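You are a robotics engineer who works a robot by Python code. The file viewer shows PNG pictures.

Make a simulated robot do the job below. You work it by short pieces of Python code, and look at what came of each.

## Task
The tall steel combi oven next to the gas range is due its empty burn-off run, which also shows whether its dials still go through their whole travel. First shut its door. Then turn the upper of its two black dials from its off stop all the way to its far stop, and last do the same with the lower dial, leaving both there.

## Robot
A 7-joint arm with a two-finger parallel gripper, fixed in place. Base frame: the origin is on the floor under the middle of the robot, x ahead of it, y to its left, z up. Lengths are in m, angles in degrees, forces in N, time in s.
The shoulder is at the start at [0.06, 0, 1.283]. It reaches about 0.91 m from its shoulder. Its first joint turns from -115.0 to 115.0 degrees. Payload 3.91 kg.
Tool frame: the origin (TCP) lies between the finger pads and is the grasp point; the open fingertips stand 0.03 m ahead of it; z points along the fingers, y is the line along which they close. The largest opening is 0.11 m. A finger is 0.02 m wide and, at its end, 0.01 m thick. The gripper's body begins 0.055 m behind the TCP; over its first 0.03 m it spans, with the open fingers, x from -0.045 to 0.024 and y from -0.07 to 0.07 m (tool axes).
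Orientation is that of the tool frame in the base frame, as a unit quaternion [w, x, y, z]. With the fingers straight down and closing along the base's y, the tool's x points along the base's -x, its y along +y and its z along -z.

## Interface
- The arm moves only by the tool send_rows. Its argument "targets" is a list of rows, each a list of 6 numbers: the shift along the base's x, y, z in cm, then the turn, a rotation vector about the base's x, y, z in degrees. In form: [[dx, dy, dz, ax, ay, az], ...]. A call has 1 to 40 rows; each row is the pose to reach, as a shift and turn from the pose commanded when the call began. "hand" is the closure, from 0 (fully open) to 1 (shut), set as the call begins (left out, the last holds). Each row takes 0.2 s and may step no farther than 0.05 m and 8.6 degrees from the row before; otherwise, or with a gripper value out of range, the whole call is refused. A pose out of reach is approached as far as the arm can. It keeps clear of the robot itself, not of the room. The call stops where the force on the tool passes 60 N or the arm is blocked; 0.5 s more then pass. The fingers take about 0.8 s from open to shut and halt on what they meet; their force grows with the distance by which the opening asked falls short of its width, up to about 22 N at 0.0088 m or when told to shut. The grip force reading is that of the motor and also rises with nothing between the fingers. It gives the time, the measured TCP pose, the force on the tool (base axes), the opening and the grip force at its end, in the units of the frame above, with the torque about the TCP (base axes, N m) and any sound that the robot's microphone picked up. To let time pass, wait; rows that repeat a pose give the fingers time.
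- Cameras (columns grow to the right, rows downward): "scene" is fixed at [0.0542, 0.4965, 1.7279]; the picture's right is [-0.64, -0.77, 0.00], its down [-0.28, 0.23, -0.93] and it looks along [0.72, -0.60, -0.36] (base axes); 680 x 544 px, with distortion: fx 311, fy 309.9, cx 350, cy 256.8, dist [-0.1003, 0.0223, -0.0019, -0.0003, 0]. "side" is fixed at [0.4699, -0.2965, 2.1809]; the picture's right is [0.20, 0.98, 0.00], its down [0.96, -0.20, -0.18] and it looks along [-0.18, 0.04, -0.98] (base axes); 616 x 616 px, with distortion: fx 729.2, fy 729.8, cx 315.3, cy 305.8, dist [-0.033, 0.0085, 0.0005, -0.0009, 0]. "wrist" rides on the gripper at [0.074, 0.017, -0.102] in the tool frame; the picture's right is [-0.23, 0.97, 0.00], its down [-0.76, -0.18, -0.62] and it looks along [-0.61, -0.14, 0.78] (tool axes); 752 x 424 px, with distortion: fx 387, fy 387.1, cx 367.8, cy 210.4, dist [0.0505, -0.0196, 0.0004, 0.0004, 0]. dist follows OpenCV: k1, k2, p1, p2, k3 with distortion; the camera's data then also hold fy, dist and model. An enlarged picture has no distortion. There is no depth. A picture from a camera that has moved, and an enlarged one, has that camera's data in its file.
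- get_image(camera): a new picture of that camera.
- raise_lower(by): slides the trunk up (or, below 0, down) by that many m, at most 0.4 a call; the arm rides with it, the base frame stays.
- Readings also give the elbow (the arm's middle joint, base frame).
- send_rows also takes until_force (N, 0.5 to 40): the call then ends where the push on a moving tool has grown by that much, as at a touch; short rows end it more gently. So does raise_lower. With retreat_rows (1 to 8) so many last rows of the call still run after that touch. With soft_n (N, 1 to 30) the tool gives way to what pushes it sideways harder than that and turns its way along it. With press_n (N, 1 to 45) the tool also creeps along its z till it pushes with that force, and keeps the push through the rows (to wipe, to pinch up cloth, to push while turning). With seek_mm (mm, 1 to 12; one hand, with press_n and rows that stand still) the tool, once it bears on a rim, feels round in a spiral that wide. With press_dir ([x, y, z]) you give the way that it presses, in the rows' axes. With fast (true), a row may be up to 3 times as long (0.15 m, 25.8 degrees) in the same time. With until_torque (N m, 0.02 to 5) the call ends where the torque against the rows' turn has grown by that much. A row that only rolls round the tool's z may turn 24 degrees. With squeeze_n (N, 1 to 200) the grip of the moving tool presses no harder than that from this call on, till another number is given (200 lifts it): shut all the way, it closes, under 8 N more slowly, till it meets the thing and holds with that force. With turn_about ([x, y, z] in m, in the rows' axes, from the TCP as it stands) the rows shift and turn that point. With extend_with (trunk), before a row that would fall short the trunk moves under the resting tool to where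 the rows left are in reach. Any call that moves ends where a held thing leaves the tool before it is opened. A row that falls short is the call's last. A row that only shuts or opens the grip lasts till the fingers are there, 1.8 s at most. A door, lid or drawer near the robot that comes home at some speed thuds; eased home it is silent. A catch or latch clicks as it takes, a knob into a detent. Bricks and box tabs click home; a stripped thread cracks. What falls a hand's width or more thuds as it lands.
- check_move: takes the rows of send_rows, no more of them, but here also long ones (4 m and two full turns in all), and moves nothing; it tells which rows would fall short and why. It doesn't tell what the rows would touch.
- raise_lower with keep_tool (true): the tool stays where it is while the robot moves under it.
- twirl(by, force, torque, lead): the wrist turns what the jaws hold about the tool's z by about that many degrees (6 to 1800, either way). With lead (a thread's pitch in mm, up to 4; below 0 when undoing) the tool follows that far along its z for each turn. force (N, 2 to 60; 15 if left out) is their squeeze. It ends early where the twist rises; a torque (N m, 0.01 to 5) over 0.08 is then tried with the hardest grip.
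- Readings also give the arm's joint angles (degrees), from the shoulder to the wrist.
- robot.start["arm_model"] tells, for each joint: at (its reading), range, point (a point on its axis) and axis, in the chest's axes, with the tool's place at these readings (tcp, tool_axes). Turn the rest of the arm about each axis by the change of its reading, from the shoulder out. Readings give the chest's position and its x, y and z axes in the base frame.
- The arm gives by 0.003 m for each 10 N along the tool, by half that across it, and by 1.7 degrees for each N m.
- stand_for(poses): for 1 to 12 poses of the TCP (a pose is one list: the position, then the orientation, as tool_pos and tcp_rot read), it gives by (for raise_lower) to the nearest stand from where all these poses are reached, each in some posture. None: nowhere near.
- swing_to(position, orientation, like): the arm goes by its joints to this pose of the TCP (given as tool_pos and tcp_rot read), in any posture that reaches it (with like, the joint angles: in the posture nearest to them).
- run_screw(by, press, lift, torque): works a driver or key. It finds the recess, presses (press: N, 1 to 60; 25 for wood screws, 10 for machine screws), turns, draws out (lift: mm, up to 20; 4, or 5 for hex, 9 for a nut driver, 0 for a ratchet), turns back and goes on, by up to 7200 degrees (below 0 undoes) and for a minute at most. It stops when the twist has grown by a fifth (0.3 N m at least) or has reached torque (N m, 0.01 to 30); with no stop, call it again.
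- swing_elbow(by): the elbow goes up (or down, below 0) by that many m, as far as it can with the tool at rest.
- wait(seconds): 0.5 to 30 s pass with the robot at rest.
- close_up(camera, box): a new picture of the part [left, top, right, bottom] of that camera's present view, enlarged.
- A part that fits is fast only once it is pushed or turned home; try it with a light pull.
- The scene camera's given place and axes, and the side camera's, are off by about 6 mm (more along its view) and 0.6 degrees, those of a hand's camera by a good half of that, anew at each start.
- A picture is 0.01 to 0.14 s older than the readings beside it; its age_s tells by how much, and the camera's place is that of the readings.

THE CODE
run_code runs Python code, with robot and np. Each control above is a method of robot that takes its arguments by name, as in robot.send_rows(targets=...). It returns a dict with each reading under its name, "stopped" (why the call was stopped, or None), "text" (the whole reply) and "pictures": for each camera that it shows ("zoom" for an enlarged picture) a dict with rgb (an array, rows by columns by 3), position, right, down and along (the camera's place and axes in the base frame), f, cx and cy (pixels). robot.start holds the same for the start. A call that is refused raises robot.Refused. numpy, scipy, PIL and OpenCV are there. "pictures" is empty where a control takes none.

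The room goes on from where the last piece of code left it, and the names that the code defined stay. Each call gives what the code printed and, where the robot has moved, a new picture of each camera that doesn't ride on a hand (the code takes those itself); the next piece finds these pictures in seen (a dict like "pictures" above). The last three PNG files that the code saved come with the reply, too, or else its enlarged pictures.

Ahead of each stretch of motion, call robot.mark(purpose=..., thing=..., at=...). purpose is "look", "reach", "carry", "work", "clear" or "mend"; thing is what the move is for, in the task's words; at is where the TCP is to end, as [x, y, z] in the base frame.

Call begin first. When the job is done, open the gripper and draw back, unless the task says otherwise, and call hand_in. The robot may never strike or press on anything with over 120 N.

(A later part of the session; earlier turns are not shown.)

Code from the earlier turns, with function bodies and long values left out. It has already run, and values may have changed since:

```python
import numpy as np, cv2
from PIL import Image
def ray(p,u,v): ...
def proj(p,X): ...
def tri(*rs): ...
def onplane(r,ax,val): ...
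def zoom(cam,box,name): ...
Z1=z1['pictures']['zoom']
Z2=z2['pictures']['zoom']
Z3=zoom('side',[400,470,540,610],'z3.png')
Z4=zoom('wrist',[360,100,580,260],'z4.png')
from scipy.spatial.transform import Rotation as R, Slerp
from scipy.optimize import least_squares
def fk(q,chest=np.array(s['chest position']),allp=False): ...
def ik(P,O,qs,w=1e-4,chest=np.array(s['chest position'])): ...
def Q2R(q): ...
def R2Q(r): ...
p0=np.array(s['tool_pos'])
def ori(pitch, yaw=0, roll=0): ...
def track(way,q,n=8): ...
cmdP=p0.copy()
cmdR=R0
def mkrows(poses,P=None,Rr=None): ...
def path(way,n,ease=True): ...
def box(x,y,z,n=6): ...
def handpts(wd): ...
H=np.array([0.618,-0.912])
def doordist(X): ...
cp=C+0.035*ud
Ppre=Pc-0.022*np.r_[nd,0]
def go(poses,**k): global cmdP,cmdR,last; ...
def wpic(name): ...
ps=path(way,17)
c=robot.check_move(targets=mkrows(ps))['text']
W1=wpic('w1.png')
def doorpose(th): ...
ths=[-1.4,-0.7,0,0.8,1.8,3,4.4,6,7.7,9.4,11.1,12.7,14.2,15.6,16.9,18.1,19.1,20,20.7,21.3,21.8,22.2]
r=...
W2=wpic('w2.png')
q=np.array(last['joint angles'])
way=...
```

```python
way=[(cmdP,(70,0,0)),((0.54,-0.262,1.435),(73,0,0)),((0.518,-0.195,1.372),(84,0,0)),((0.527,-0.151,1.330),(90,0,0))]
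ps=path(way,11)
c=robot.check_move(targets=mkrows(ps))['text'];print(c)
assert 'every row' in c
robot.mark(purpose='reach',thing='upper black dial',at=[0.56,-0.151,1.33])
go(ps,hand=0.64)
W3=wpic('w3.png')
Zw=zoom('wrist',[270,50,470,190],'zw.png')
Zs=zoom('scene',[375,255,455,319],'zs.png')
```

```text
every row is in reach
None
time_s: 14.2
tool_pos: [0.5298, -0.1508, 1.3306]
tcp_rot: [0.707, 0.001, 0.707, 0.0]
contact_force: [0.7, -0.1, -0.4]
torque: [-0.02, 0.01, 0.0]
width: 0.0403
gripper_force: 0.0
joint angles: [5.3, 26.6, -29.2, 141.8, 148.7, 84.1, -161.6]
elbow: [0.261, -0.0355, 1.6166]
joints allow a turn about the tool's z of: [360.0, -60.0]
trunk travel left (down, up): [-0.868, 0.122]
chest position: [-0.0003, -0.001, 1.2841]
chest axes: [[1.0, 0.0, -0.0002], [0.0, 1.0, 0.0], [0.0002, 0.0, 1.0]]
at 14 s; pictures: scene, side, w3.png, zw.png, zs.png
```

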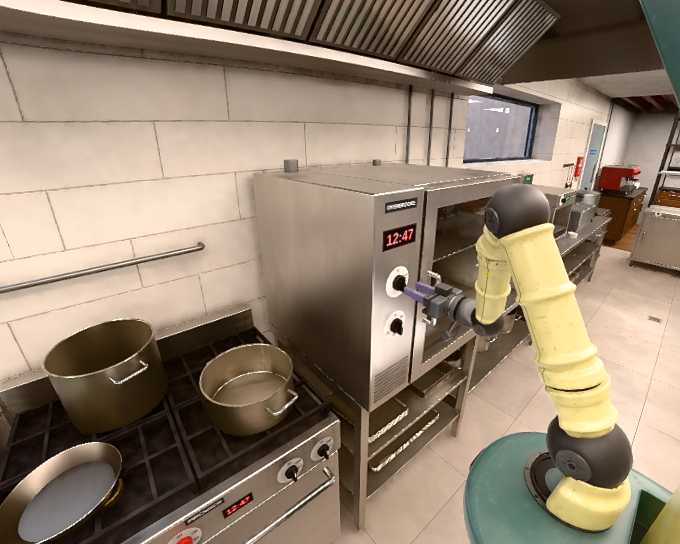

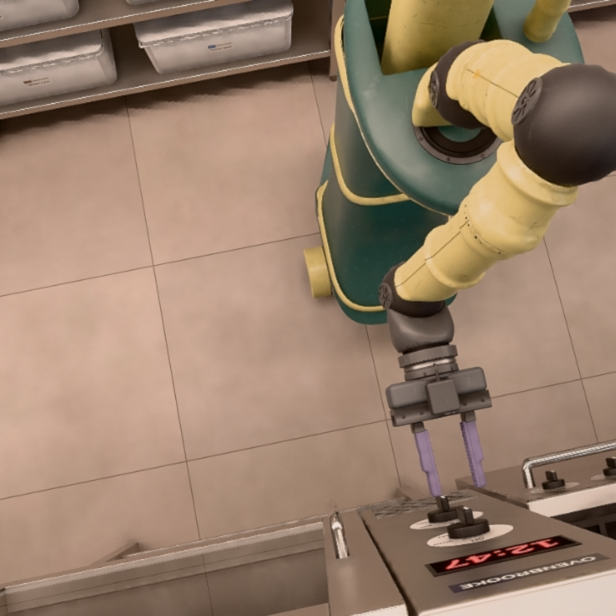

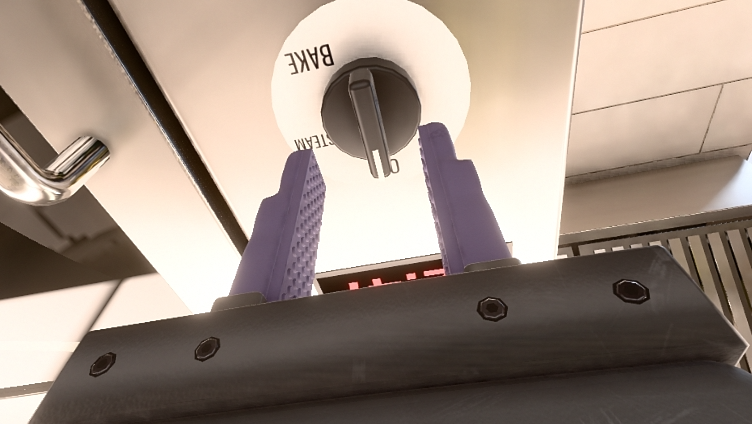

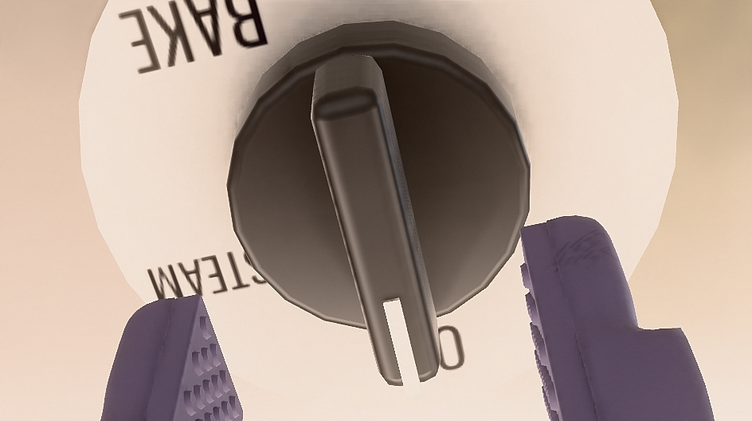

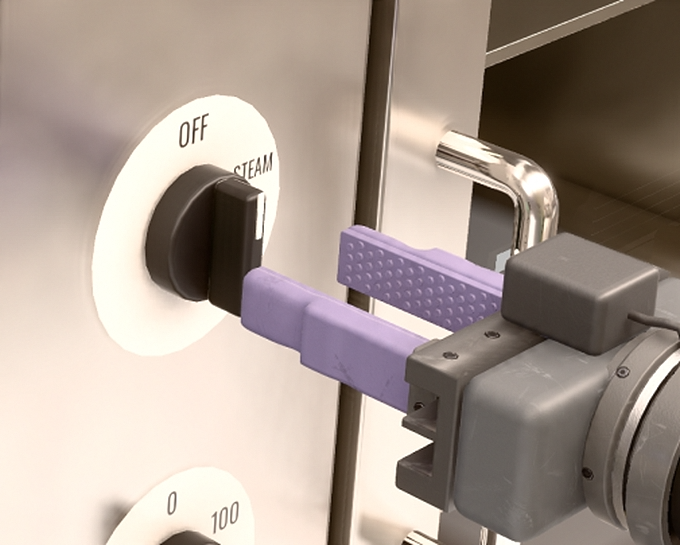

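```python
Zd=zoom('side',[400,440,520,560],'zd.png')
T=np.array(last['tool_pos']);Rt=Q2R(last['tcp_rot'])
tips=np.array([[sx*0.009,sy*0.0202,0.03] for sy in(1,-1) for sx in (1,-1)]);TW=Rt.apply(tips)+T
print(TW.round(4))
for n,p in (('zw',Zw),('zs',Zs),('zd',Zd)):
    uv=proj(p,TW);print(n,uv.round(0).tolist())
    im=p['rgb'].copy()
    for u in uv: cv2.circle(im,tuple(int(round(x)) for x in u),3,(0,255,0),-1)
    Image.fromarray(im).save(n+'m.png')
print('mark low end, wrist only',tri(ray(Zw,391,300),ray(Z4,408,249)))
print('mark top, wrist only',tri(ray(Zw,411,386),ray(Z4,418,277)))
print('bar low, wrist only',tri(ray(Zw,346,103),ray(Z4,391,207)))
```

```text
[[ 0.5598 -0.1306  1.3216]
 [ 0.5598 -0.1307  1.3396]
 [ 0.5598 -0.171   1.3216]
 [ 0.5598 -0.1711  1.3396]]
zw [[514.0, 214.0], [535.0, 338.0], [197.0, 281.0], [238.0, 396.0]]
zs [[253.0, 292.0], [257.0, 244.0], [330.0, 258.0], [333.0, 212.0]]
zd [[370.0, 240.0], [387.0, 245.0], [195.0, 277.0], [209.0, 283.0]]
mark low end, wrist only (array([ 0.5775, -0.1511,  1.3395]), [0.0015, 0.0015])
mark top, wrist only (array([ 0.5781, -0.1513,  1.3552]), [0.0014, 0.0014])
bar low, wrist only (array([ 0.5789, -0.1509,  1.3103]), [0.0017, 0.0017])
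at 14 s; pictures: zwm.png, zsm.png, zdm.png
```

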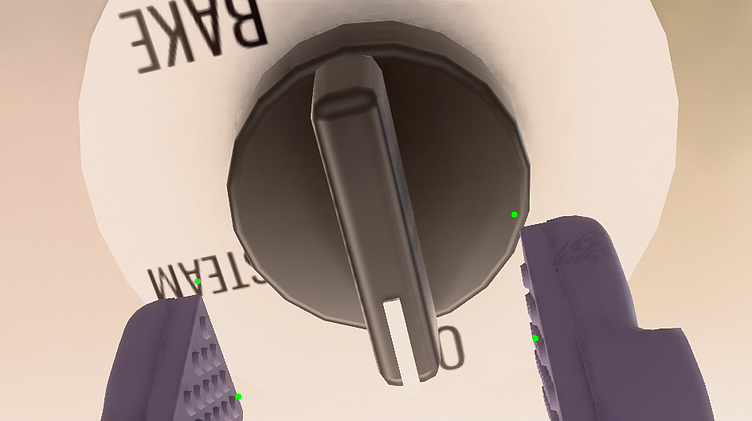

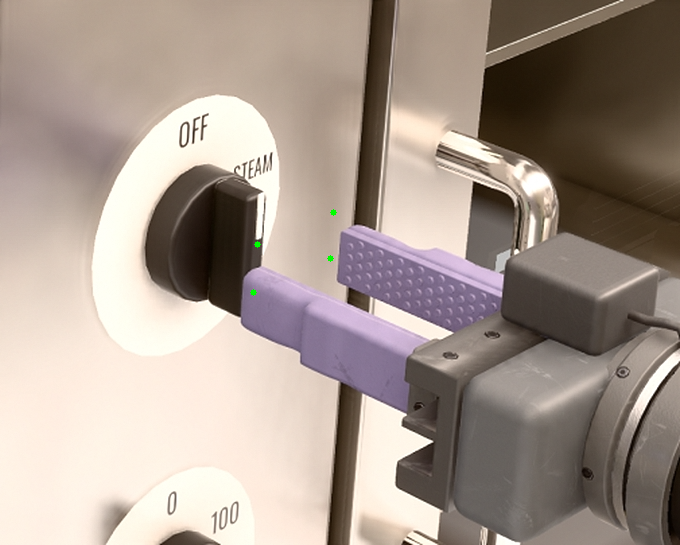

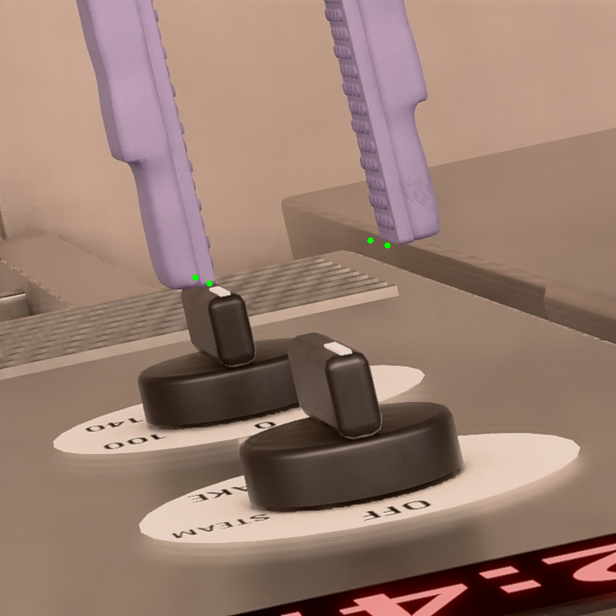

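```python
rw=lambda u,v:ray(Zw,u-5,v-13.5); rs_=lambda u,v:ray(Zs,u-6,v-22.5); rd=lambda u,v:ray(Zd,u-7,v+1.5)
print('mark low',tri(rw(391,300),rs_(260,239),rd(332,343)))
print('mark top',tri(rw(411,386),rs_(262,195),rd(344,352)))
print('bar low',tri(rw(346,103),rd(306,335)))
print('bar base top',tri(rs_(226,178),rd(362,436)))
for xx in (0.594,0.596,0.598):
    E=np.array([onplane(rw(*v),0,xx) for v in [(228,186),(236,230),(254,268),(284,299),(322,320),(450,314),(487,288),(514,251),(529,205),(527,165)]])[:,1:]
    f=least_squares(lambda c:np.linalg.norm(E-c[:2],axis=1)-c[2],[-.15,1.33,.025]);print(xx,f.x.round(4),np.abs(f.fun).max().round(4))
# lower dial
k=Z2['f']/Zs['f'];r2=lambda u,v:ray(Z2,u-6*k,v-22.5*k)
print('upper',tri(r2(342,151),rd(344,352)),tri(r2(340,179),rd(332,343)))
print('lower',tri(r2(326,391),rd(224,294)),tri(r2(324,416),rd(215,286)))
```

```text
mark low (array([ 0.5776, -0.1495,  1.3378]), [0.0004, 0.0005, 0.0007])
mark top (array([ 0.5784, -0.1501,  1.3537]), [0.0006, 0.0006, 0.0006])
bar low (array([ 0.5787, -0.1492,  1.3087]), [0.0001, 0.0001])
bar base top (array([ 0.5954, -0.1504,  1.3549]), [0.0005, 0.0005])
0.594 [-0.1497  1.3295  0.0226] 0.0001
0.596 [-0.1498  1.3304  0.0228] 0.0002
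0.598 [-0.15    1.3313  0.0231] 0.0001
upper (array([ 0.5781, -0.1496,  1.3544]), [0.0, 0.0]) (array([ 0.5777, -0.1489,  1.3381]), [0.0001, 0.0001])
lower (array([ 0.5775, -0.1496,  1.2038]), [0.0001, 0.0001]) (array([ 0.577 , -0.1489,  1.1875]), [0.0, 0.0])
at 14 s; pictures: none, as the robot has not moved
```

```python
def ang(X,c): return round(float(np.degrees(np.arctan2(-(X[1]-c[0]),X[2]-c[1]))%360),1)
cu=onplane(ray(Z4,410,303),0,0.609)
for n,v in dict(OFF=(433,365),STEAM=(328,337),BAKE=(336,268)).items(): print(n,ang(onplane(ray(Z4,*v),0,0.609),cu[1:]))
print('BAKE',ang(onplane(ray(W3,309-1.3,59-3.6),0,0.609),(-0.1497,1.331)))
for n,v in {'0':(285,349),'100':(319,357),'180':(279,457),'220':(244,450)}.items(): print(n,ang(onplane(r2(*v),0,0.609),(-0.1497,1.1805)))
cmdP=np.array(last['tool_pos'])
U=np.array([0.5622,-0.1498,1.331])
robot.mark(purpose='reach',thing='upper black dial',at=U.tolist())
go([(cmdP+(U-cmdP)*t,ori(90)) for t in (0.3,0.62,0.87,1)])
if np.linalg.norm(last['contact_force'])<4:
    go([(U,ori(90))],hand=1)
W4=wpic('w4.png');zoom('scene',[375,255,455,319],'zs.png');
```

```text
OFF 359.7
STEAM 71.5
BAKE 141.6
BAKE 141.2
0 358.3
100 57.9
180 180.9
220 238.9
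None
time_s: 15.4
tool_pos: [0.5607, -0.1507, 1.3303]
tcp_rot: [0.707, 0.0, 0.707, 0.001]
contact_force: [0.5, -0.3, -0.4]
torque: [0.03, 0.03, 0.0]
width: 0.0403
gripper_force: 0.0
joint angles: [3.8, 28.5, -28.1, 136.6, 151.4, 80.4, -160.1]
elbow: [0.2736, -0.0288, 1.6057]
joints allow a turn about the tool's z of: [360.0, -60.0]
trunk travel left (down, up): [-0.868, 0.122]
chest position: [-0.0004, -0.001, 1.2841]
chest axes: [[1.0, -0.0001, -0.0001], [0.0001, 1.0, 0.0], [0.0001, 0.0, 1.0]]
None
time_s: 15.9
tool_pos: [0.5609, -0.1505, 1.33]
tcp_rot: [0.707, 0.0, 0.708, 0.001]
contact_force: [0.4, -0.1, -0.3]
mean force: [-0.05, -0.2, 0.55]
torque: [-0.01, 0.06, -0.02]
width: 0.01
gripper_force: 21.6
joint angles: [3.7, 28.5, -28.0, 136.6, 151.4, 80.5, -160.1]
elbow: [0.2736, -0.0288, 1.6057]
joints allow a turn about the tool's z of: [360.0, -60.0]
trunk travel left (down, up): [-0.868, 0.122]
chest position: [-0.0003, -0.0009, 1.2841]
chest axes: [[1.0, 0.0, -0.0001], [0.0, 1.0, -0.0001], [0.0001, 0.0001, 1.0]]
at 16 s; pictures: scene, side, w4.png, zs.png
```

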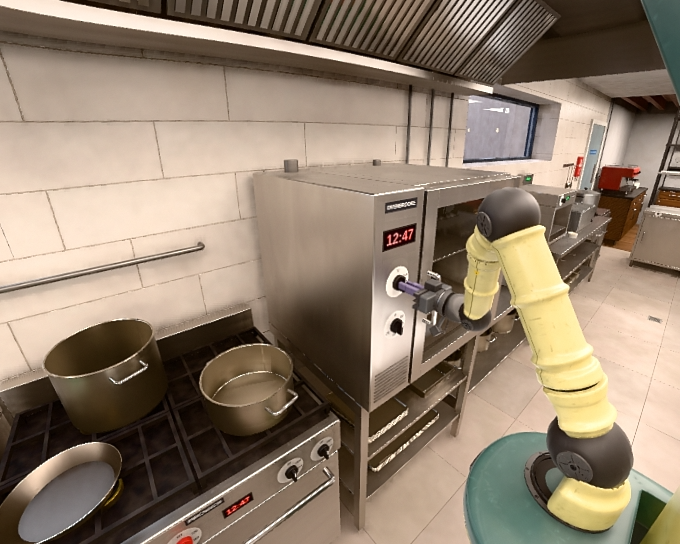

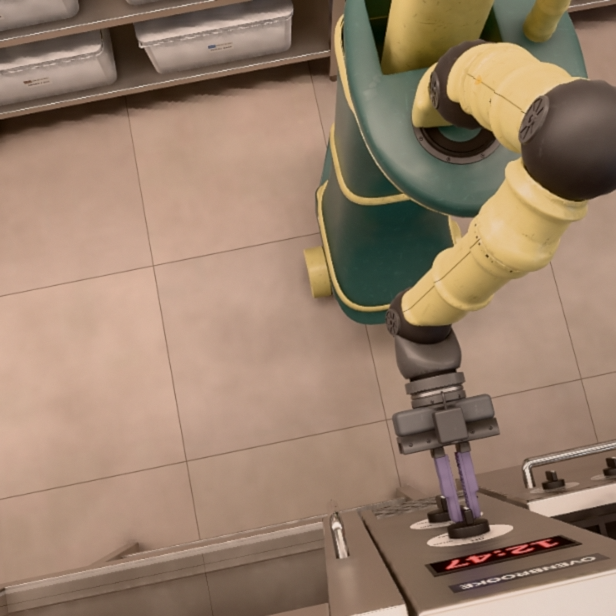

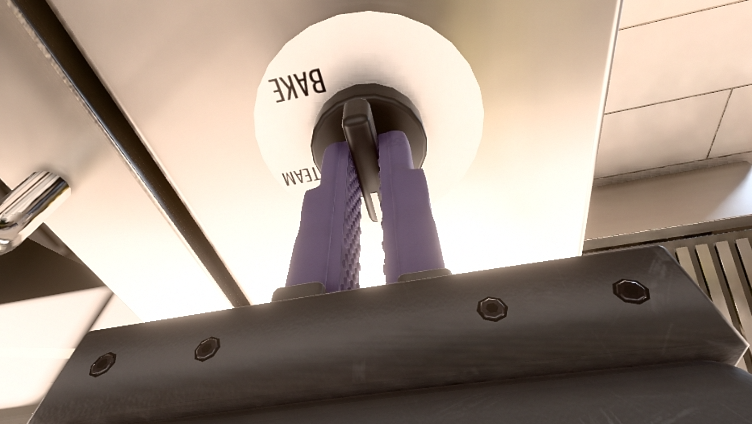

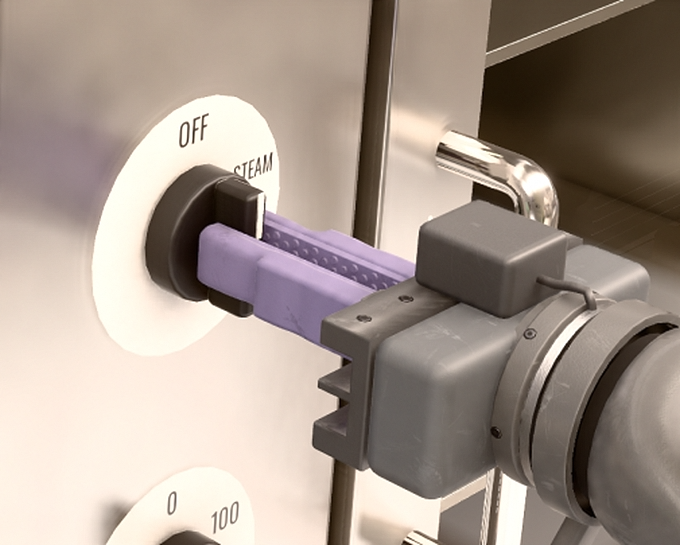

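```python
def rollnow(r):
    x=Q2R(r['tcp_rot']).apply([1,0,0]);return float((np.degrees(np.arctan2(x[1],-x[2]))+30)%360-30)
def turn(angs,tq):
    global last,cmdR
    last=robot.send_rows(targets=[[0,0,0,float(a),0,0] for a in angs],until_torque=tq)
    cmdR=ori(90,0,rollnow(last));print(last['text']);print('roll',rollnow(last))
angs=[4,12]+list(range(22,123,10))+[129,134]+list(np.arange(137,176,2.5))
print(len(angs),robot.check_move(targets=[[0,0,0,float(a),0,0] for a in angs])['text'])
robot.mark(purpose='work',thing='upper black dial',at=U.tolist())
turn(angs,0.3)
W5=wpic('w5.png');Zs5=zoom('scene',[375,255,455,319],'zs.png')
```

```text
31 every row is in reach
time_s: 20.1
tool_pos: [0.562, -0.1503, 1.3308]
tcp_rot: [0.242, 0.665, 0.241, 0.664]
contact_force: [0.0, 0.2, 1.1]
torque: [-0.05, 0.17, -0.1]
width: 0.01
gripper_force: 21.8
joint angles: [27.5, 25.9, 0.8, 136.7, 152.2, 74.3, -32.2]
elbow: [0.2425, -0.0944, 1.619]
joints allow a turn about the tool's z of: [250.0, -200.0]
trunk travel left (down, up): [-0.868, 0.122]
chest position: [-0.0004, -0.001, 1.2841]
chest axes: [[1.0, -0.0001, 0.0], [0.0001, 1.0, 0.0], [0.0, 0.0, 1.0]]
heard: click, click
stopped in row 19: the torque grew by the amount asked; the commanded pose is now the measured one
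roll 140.05460152127694
at 20 s; pictures: scene, side, w5.png, zs.png
```

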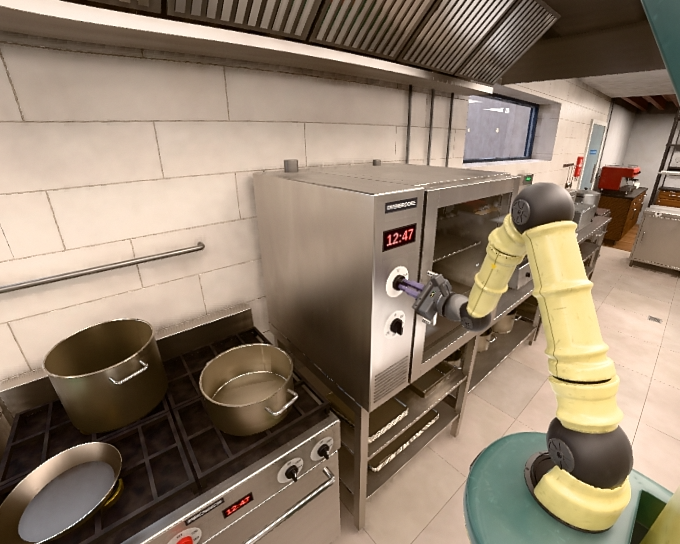

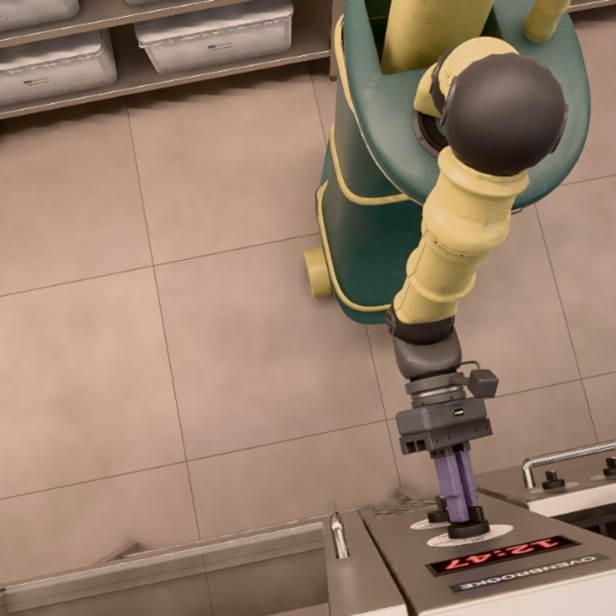

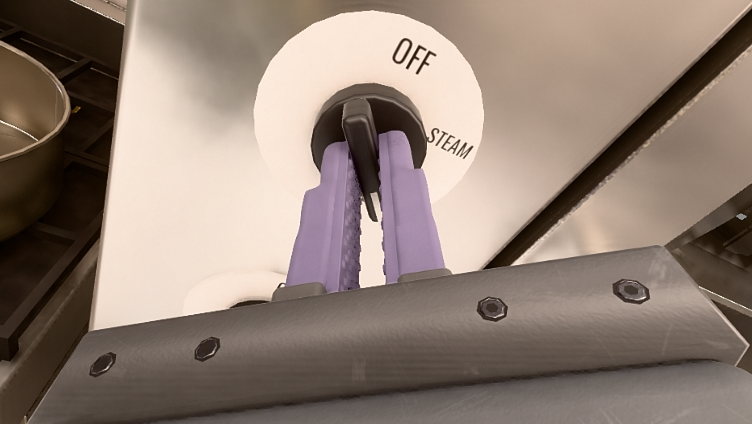

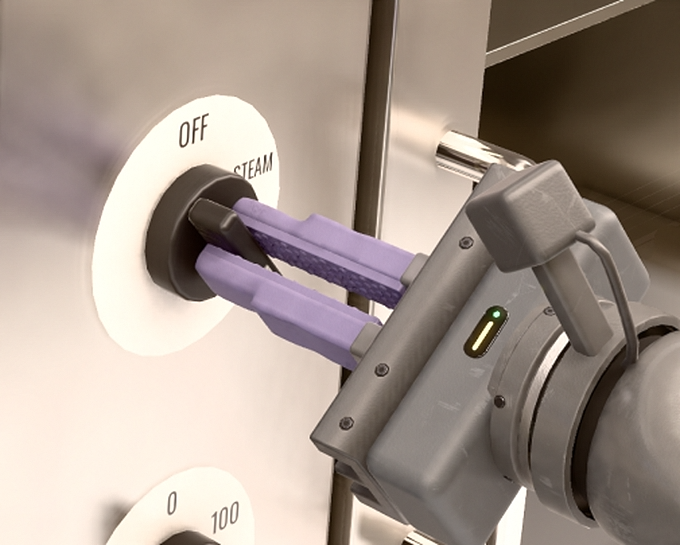

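```python
cmdP=np.array(last['tool_pos']);cmdR=Q2R(last['tcp_rot']);a0=rollnow(last)
L=np.array([0.5622,-0.1498,1.1805]);Lpre=L+[-0.033,0,0]
steps=np.array([0,0,3,6.5]+[8.3]*14+[7.3,4.8,2.2]);fr=np.cumsum(steps)/steps.sum()
xs=np.r_[0.553,0.541,0.532,0.527,0.525,np.full(len(steps)-8,0.524),0.525,0.527,Lpre[0]]
ps=[(np.array([x,cmdP[1]+(L[1]-cmdP[1])*f,cmdP[2]+(L[2]-cmdP[2])*f]),ori(90,0,a0*(1-f))) for x,f in zip(xs,fr)]
c=robot.check_move(targets=mkrows(ps+[(L,ori(90,0,a)) for a in (0,45,90,135,180,225,260)]))['text'];print(c)
assert 'every row' in c
robot.mark(purpose='clear',thing='upper black dial',at=ps[2][0].tolist())
go([(cmdP,cmdR)],hand=0.64)
robot.mark(purpose='reach',thing='lower black dial',at=L.tolist())
go(ps)
Zw2=zoom('wrist',[270,50,470,190],'zw.png')
Zs2=zoom('scene',[360,258,460,348],'zs.png')
```

```text
every row is in reach
None
time_s: 20.8
tool_pos: [0.5622, -0.1504, 1.3305]
tcp_rot: [0.241, 0.666, 0.241, 0.664]
contact_force: [0.1, 0.0, -0.6]
mean force: [-0.46, -0.17, 0.17]
torque: [0.02, -0.03, 0.01]
width: 0.04
gripper_force: 0.1
joint angles: [27.5, 26.0, 0.8, 136.7, 152.2, 74.3, -32.3]
elbow: [0.2427, -0.0923, 1.6155]
joints allow a turn about the tool's z of: [250.0, -200.0]
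trunk travel left (down, up): [-0.868, 0.122]
chest position: [-0.0003, -0.001, 1.2841]
chest axes: [[1.0, -0.0001, -0.0001], [0.0001, 1.0, 0.0], [0.0001, 0.0, 1.0]]
None
time_s: 25.4
tool_pos: [0.5291, -0.1515, 1.1793]
tcp_rot: [0.708, 0.001, 0.706, 0.004]
contact_force: [0.1, -0.1, -0.1]
torque: [0.01, 0.01, -0.04]
width: 0.04
gripper_force: 0.0
joint angles: [5.2, 57.3, -28.2, 139.4, 158.9, 111.1, -162.4]
elbow: [0.3994, -0.051, 1.4656]
joints allow a turn about the tool's z of: [360.0, -20.0]
trunk travel left (down, up): [-0.868, 0.122]
chest position: [-0.0002, -0.0011, 1.2843]
chest axes: [[1.0, 0.0001, -0.0001], [-0.0001, 1.0, 0.0001], [0.0001, -0.0001, 1.0]]
at 25 s; pictures: scene, side, zw.png, zs.png
```

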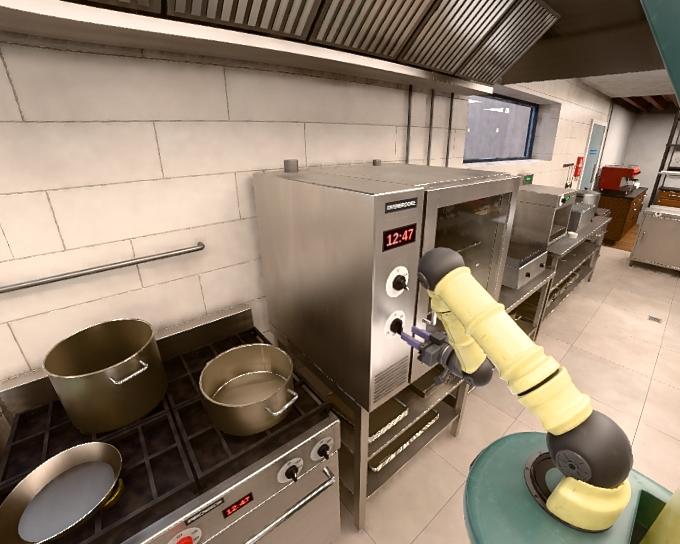

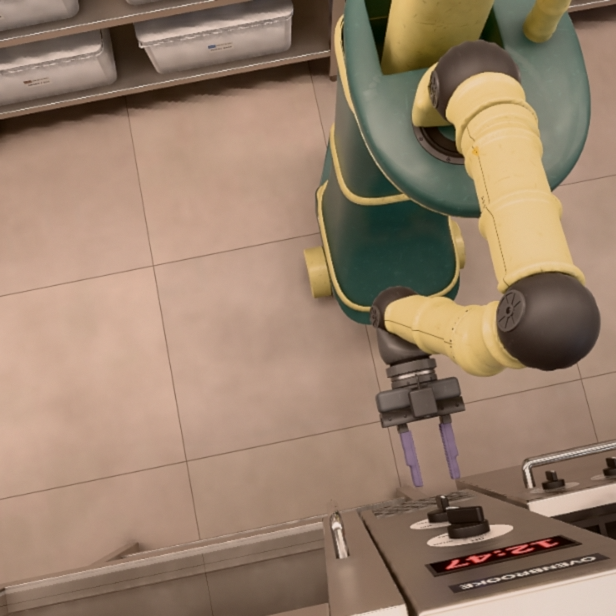

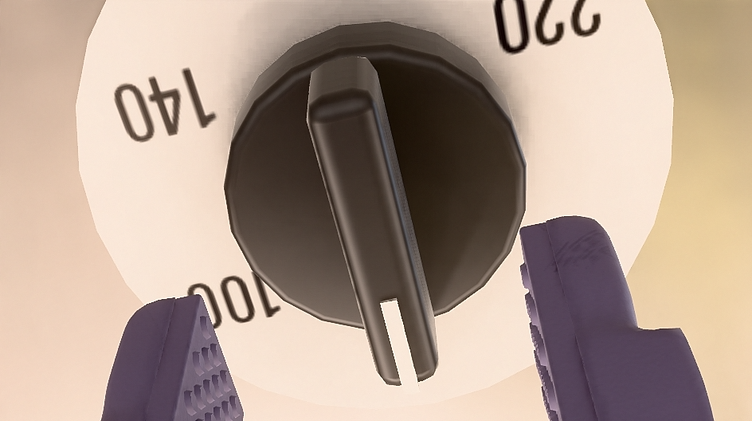

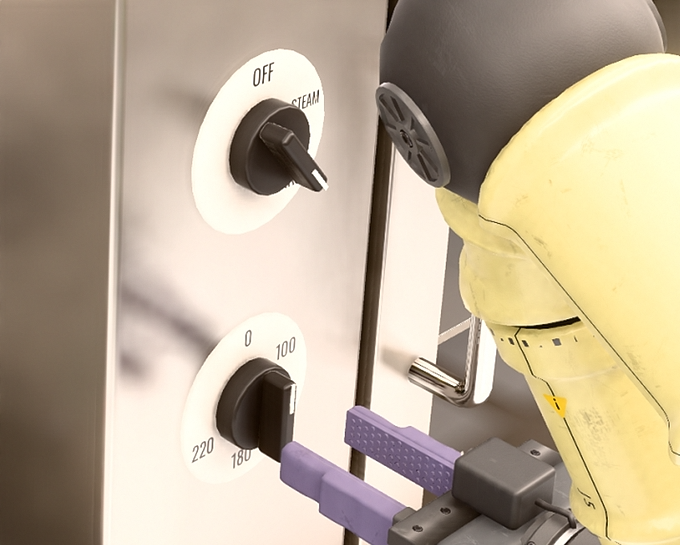

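```python
L=np.array([0.5622,-0.1500,1.1805])
angs=[4,12]+list(range(24,217,12))+[226,232,236]+list(np.arange(238.5,272,2.5))
ps=[(cmdP+(L-cmdP)*t,ori(90)) for t in (0.3,0.62,0.87,1)]
robot.mark(purpose='reach',thing='lower black dial',at=L.tolist())
go(ps)
assert np.linalg.norm(last['contact_force'])<4
go([(L,ori(90))],hand=1)
c=robot.check_move(targets=[[0,0,0,float(a),0,0] for a in angs])['text'];print(len(angs),c)
assert 'every row' in c and 0.007<last['width']<0.013 and np.linalg.norm(last['contact_force'])<6
robot.mark(purpose='work',thing='lower black dial',at=L.tolist())
turn(angs,0.3)
W6=wpic('w6.png');Zs6=zoom('scene',[360,258,460,348],'zs.png')
```

```text
None
time_s: 26.6
tool_pos: [0.5627, -0.1498, 1.18]
tcp_rot: [0.708, 0.002, 0.706, 0.004]
contact_force: [0.0, -0.3, 0.2]
torque: [0.03, -0.03, 0.0]
width: 0.04
gripper_force: 0.0
joint angles: [3.8, 56.6, -27.1, 134.1, 161.2, 104.7, -160.8]
elbow: [0.4013, -0.041, 1.4706]
joints allow a turn about the tool's z of: [360.0, -10.0]
trunk travel left (down, up): [-0.868, 0.122]
chest position: [-0.0, -0.001, 1.2843]
chest axes: [[1.0, 0.0001, -0.0002], [-0.0001, 1.0, 0.0], [0.0002, 0.0, 1.0]]
None
time_s: 27.4
tool_pos: [0.5629, -0.1502, 1.1804]
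tcp_rot: [0.708, 0.001, 0.706, 0.004]
contact_force: [2.1, -1.0, 0.9]
mean force: [0.52, 0.03, 0.35]
torque: [0.02, 0.03, -0.05]
width: 0.0099
gripper_force: 22.5
joint angles: [3.8, 56.4, -27.1, 134.2, 161.3, 104.7, -160.8]
elbow: [0.4006, -0.0397, 1.4695]
joints allow a turn about the tool's z of: [360.0, -10.0]
trunk travel left (down, up): [-0.868, 0.122]
chest position: [-0.0, -0.0011, 1.2843]
chest axes: [[1.0, 0.0001, -0.0003], [-0.0001, 1.0, 0.0001], [0.0003, -0.0001, 1.0]]
36 every row is in reach
time_s: 32.9
tool_pos: [0.5629, -0.1499, 1.1803]
tcp_rot: [-0.356, 0.613, -0.354, 0.61]
contact_force: [-0.2, -0.7, 1.0]
torque: [-0.14, -0.01, 0.0]
width: 0.0099
gripper_force: 22.3
joint angles: [63.9, 65.3, 44.4, 134.2, 147.7, 74.4, 22.0]
elbow: [0.2445, -0.3165, 1.4198]
joints allow a turn about the tool's z of: [200.0, -250.0]
trunk travel left (down, up): [-0.869, 0.121]
chest position: [-0.0003, -0.0009, 1.2845]
chest axes: [[1.0, 0.0001, 0.0], [-0.0001, 1.0, -0.0001], [0.0, 0.0001, 1.0]]
heard: click, click, click, click
stopped in row 26: the torque grew by the amount asked; the commanded pose is now the measured one
roll 240.27368302406774
at 33 s; pictures: scene, side, w6.png, zs.png
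```

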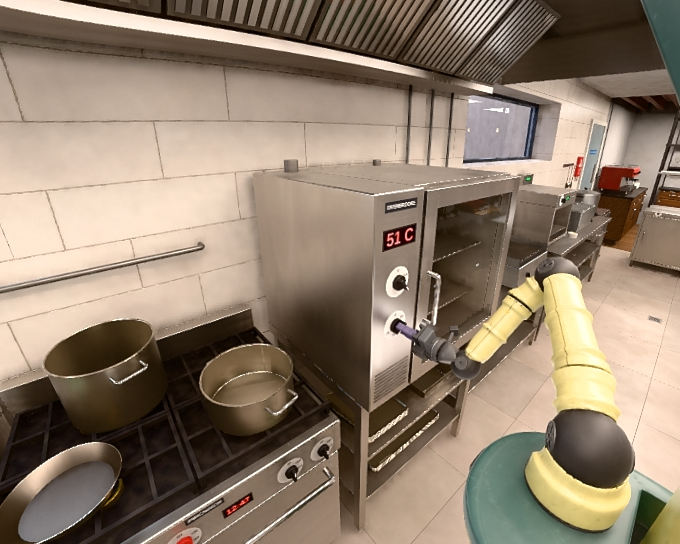

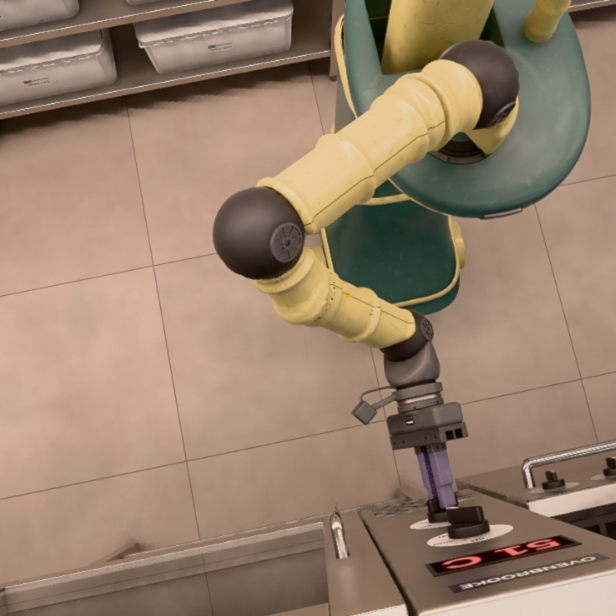

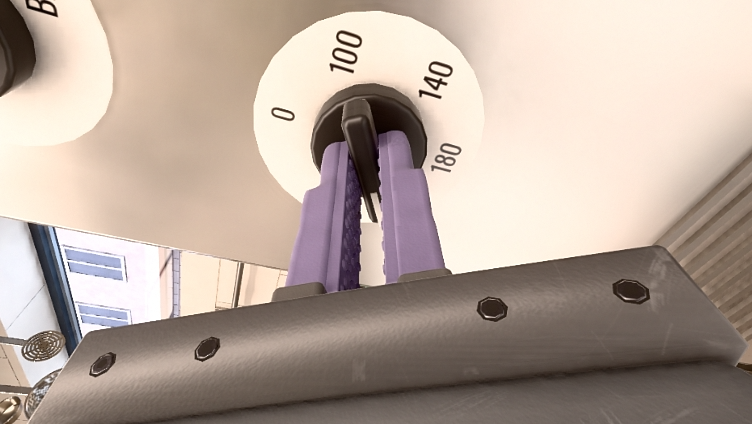

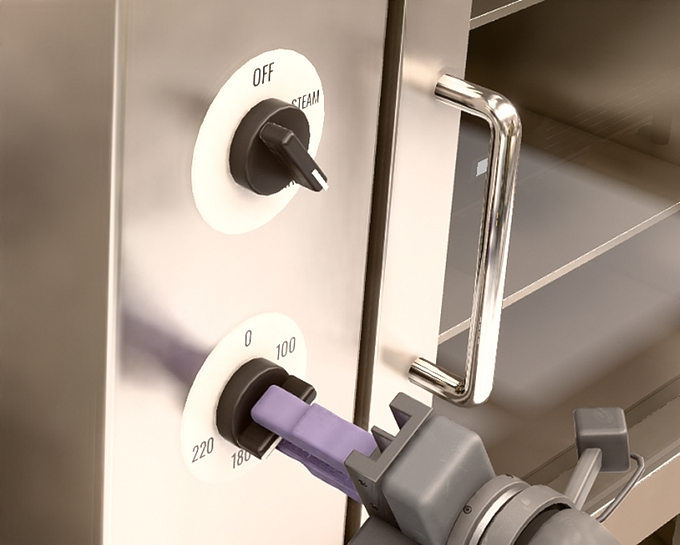

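```python
cmdP=np.array(last['tool_pos']);cmdR=Q2R(last['tcp_rot']);a0=rollnow(last)
spec=[(-.010,0,0),(-.026,0,0),(-.046,-.003,2),(-.067,-.011,6),(-.086,-.022,11),(-.101,-.033,15),(-.110,-.040,18)]
ps=[(cmdP+[dx,dy,0],ori(90,yw,a0)) for dx,dy,yw in spec]
c=robot.check_move(targets=mkrows(ps))['text'];print(c)
assert 'every row' in c
robot.mark(purpose='clear',thing='lower black dial',at=ps[-1][0].tolist())
go([(cmdP,cmdR),(cmdP,cmdR)]+ps,hand=0)
W7=wpic('w7.png');Zs7=zoom('scene',[365,250,445,350],'zs.png');Za7=zoom('scene',[385,165,475,255],'za.png')
```

```text
every row is in reach
None
time_s: 35.8
tool_pos: [0.4529, -0.1902, 1.1801]
tcp_rot: [-0.446, 0.66, -0.257, 0.548]
contact_force: [0.2, -0.4, -0.2]
torque: [0.02, -0.01, -0.04]
width: 0.1097
gripper_force: 0.1
joint angles: [83.6, 60.9, 36.8, 136.4, 106.5, 61.4, 42.2]
elbow: [0.1217, -0.3486, 1.4437]
joints allow a turn about the tool's z of: [200.0, -220.0]
trunk travel left (down, up): [-0.869, 0.121]
chest position: [-0.0002, -0.0003, 1.2835]
chest axes: [[1.0, -0.0001, -0.0001], [0.0001, 1.0, -0.0002], [0.0001, 0.0002, 1.0]]
at 36 s; pictures: scene, side, w7.png, zs.png, za.png
```

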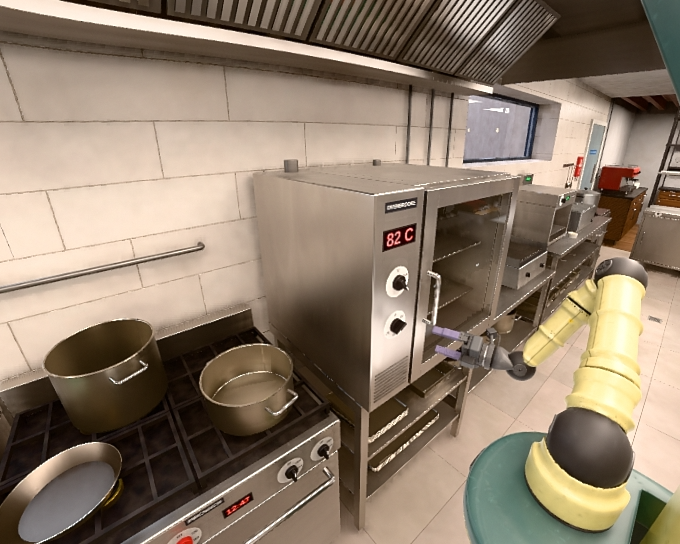

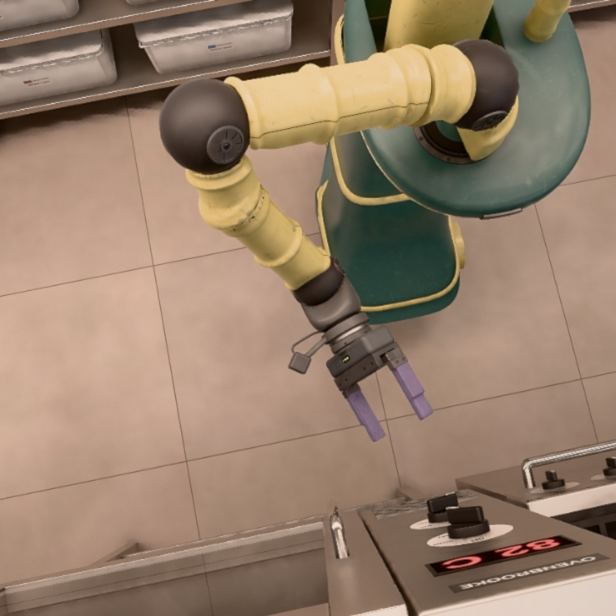

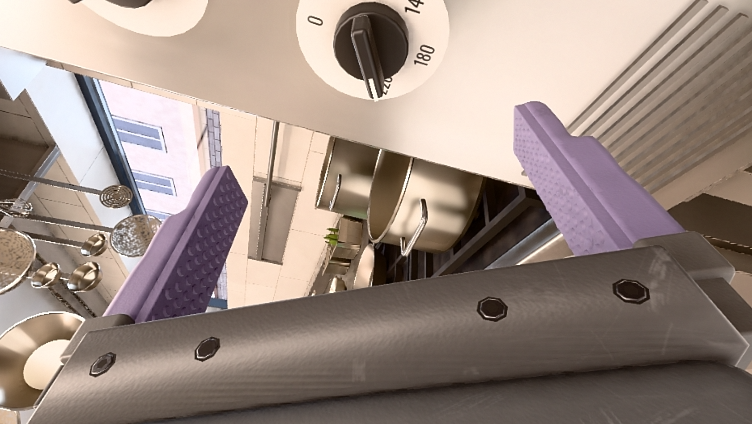

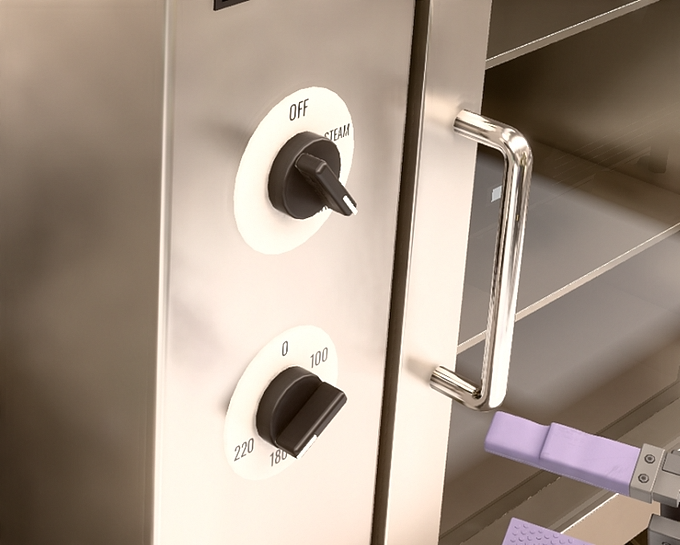

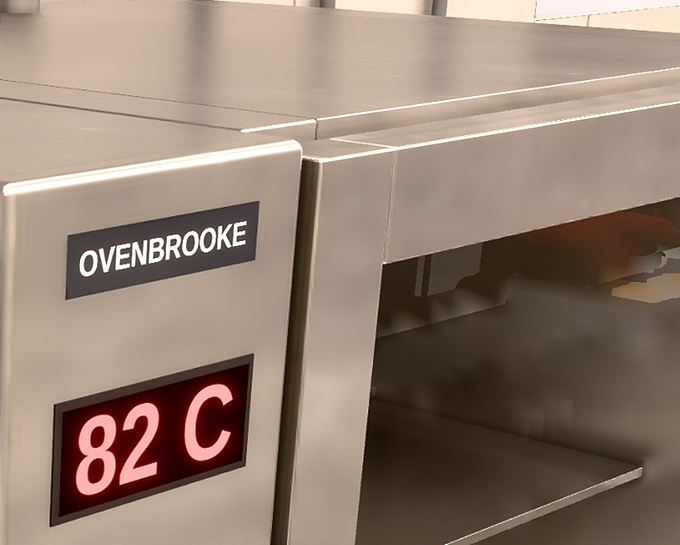

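Request:
hand_in()

```text
Handed in.
```

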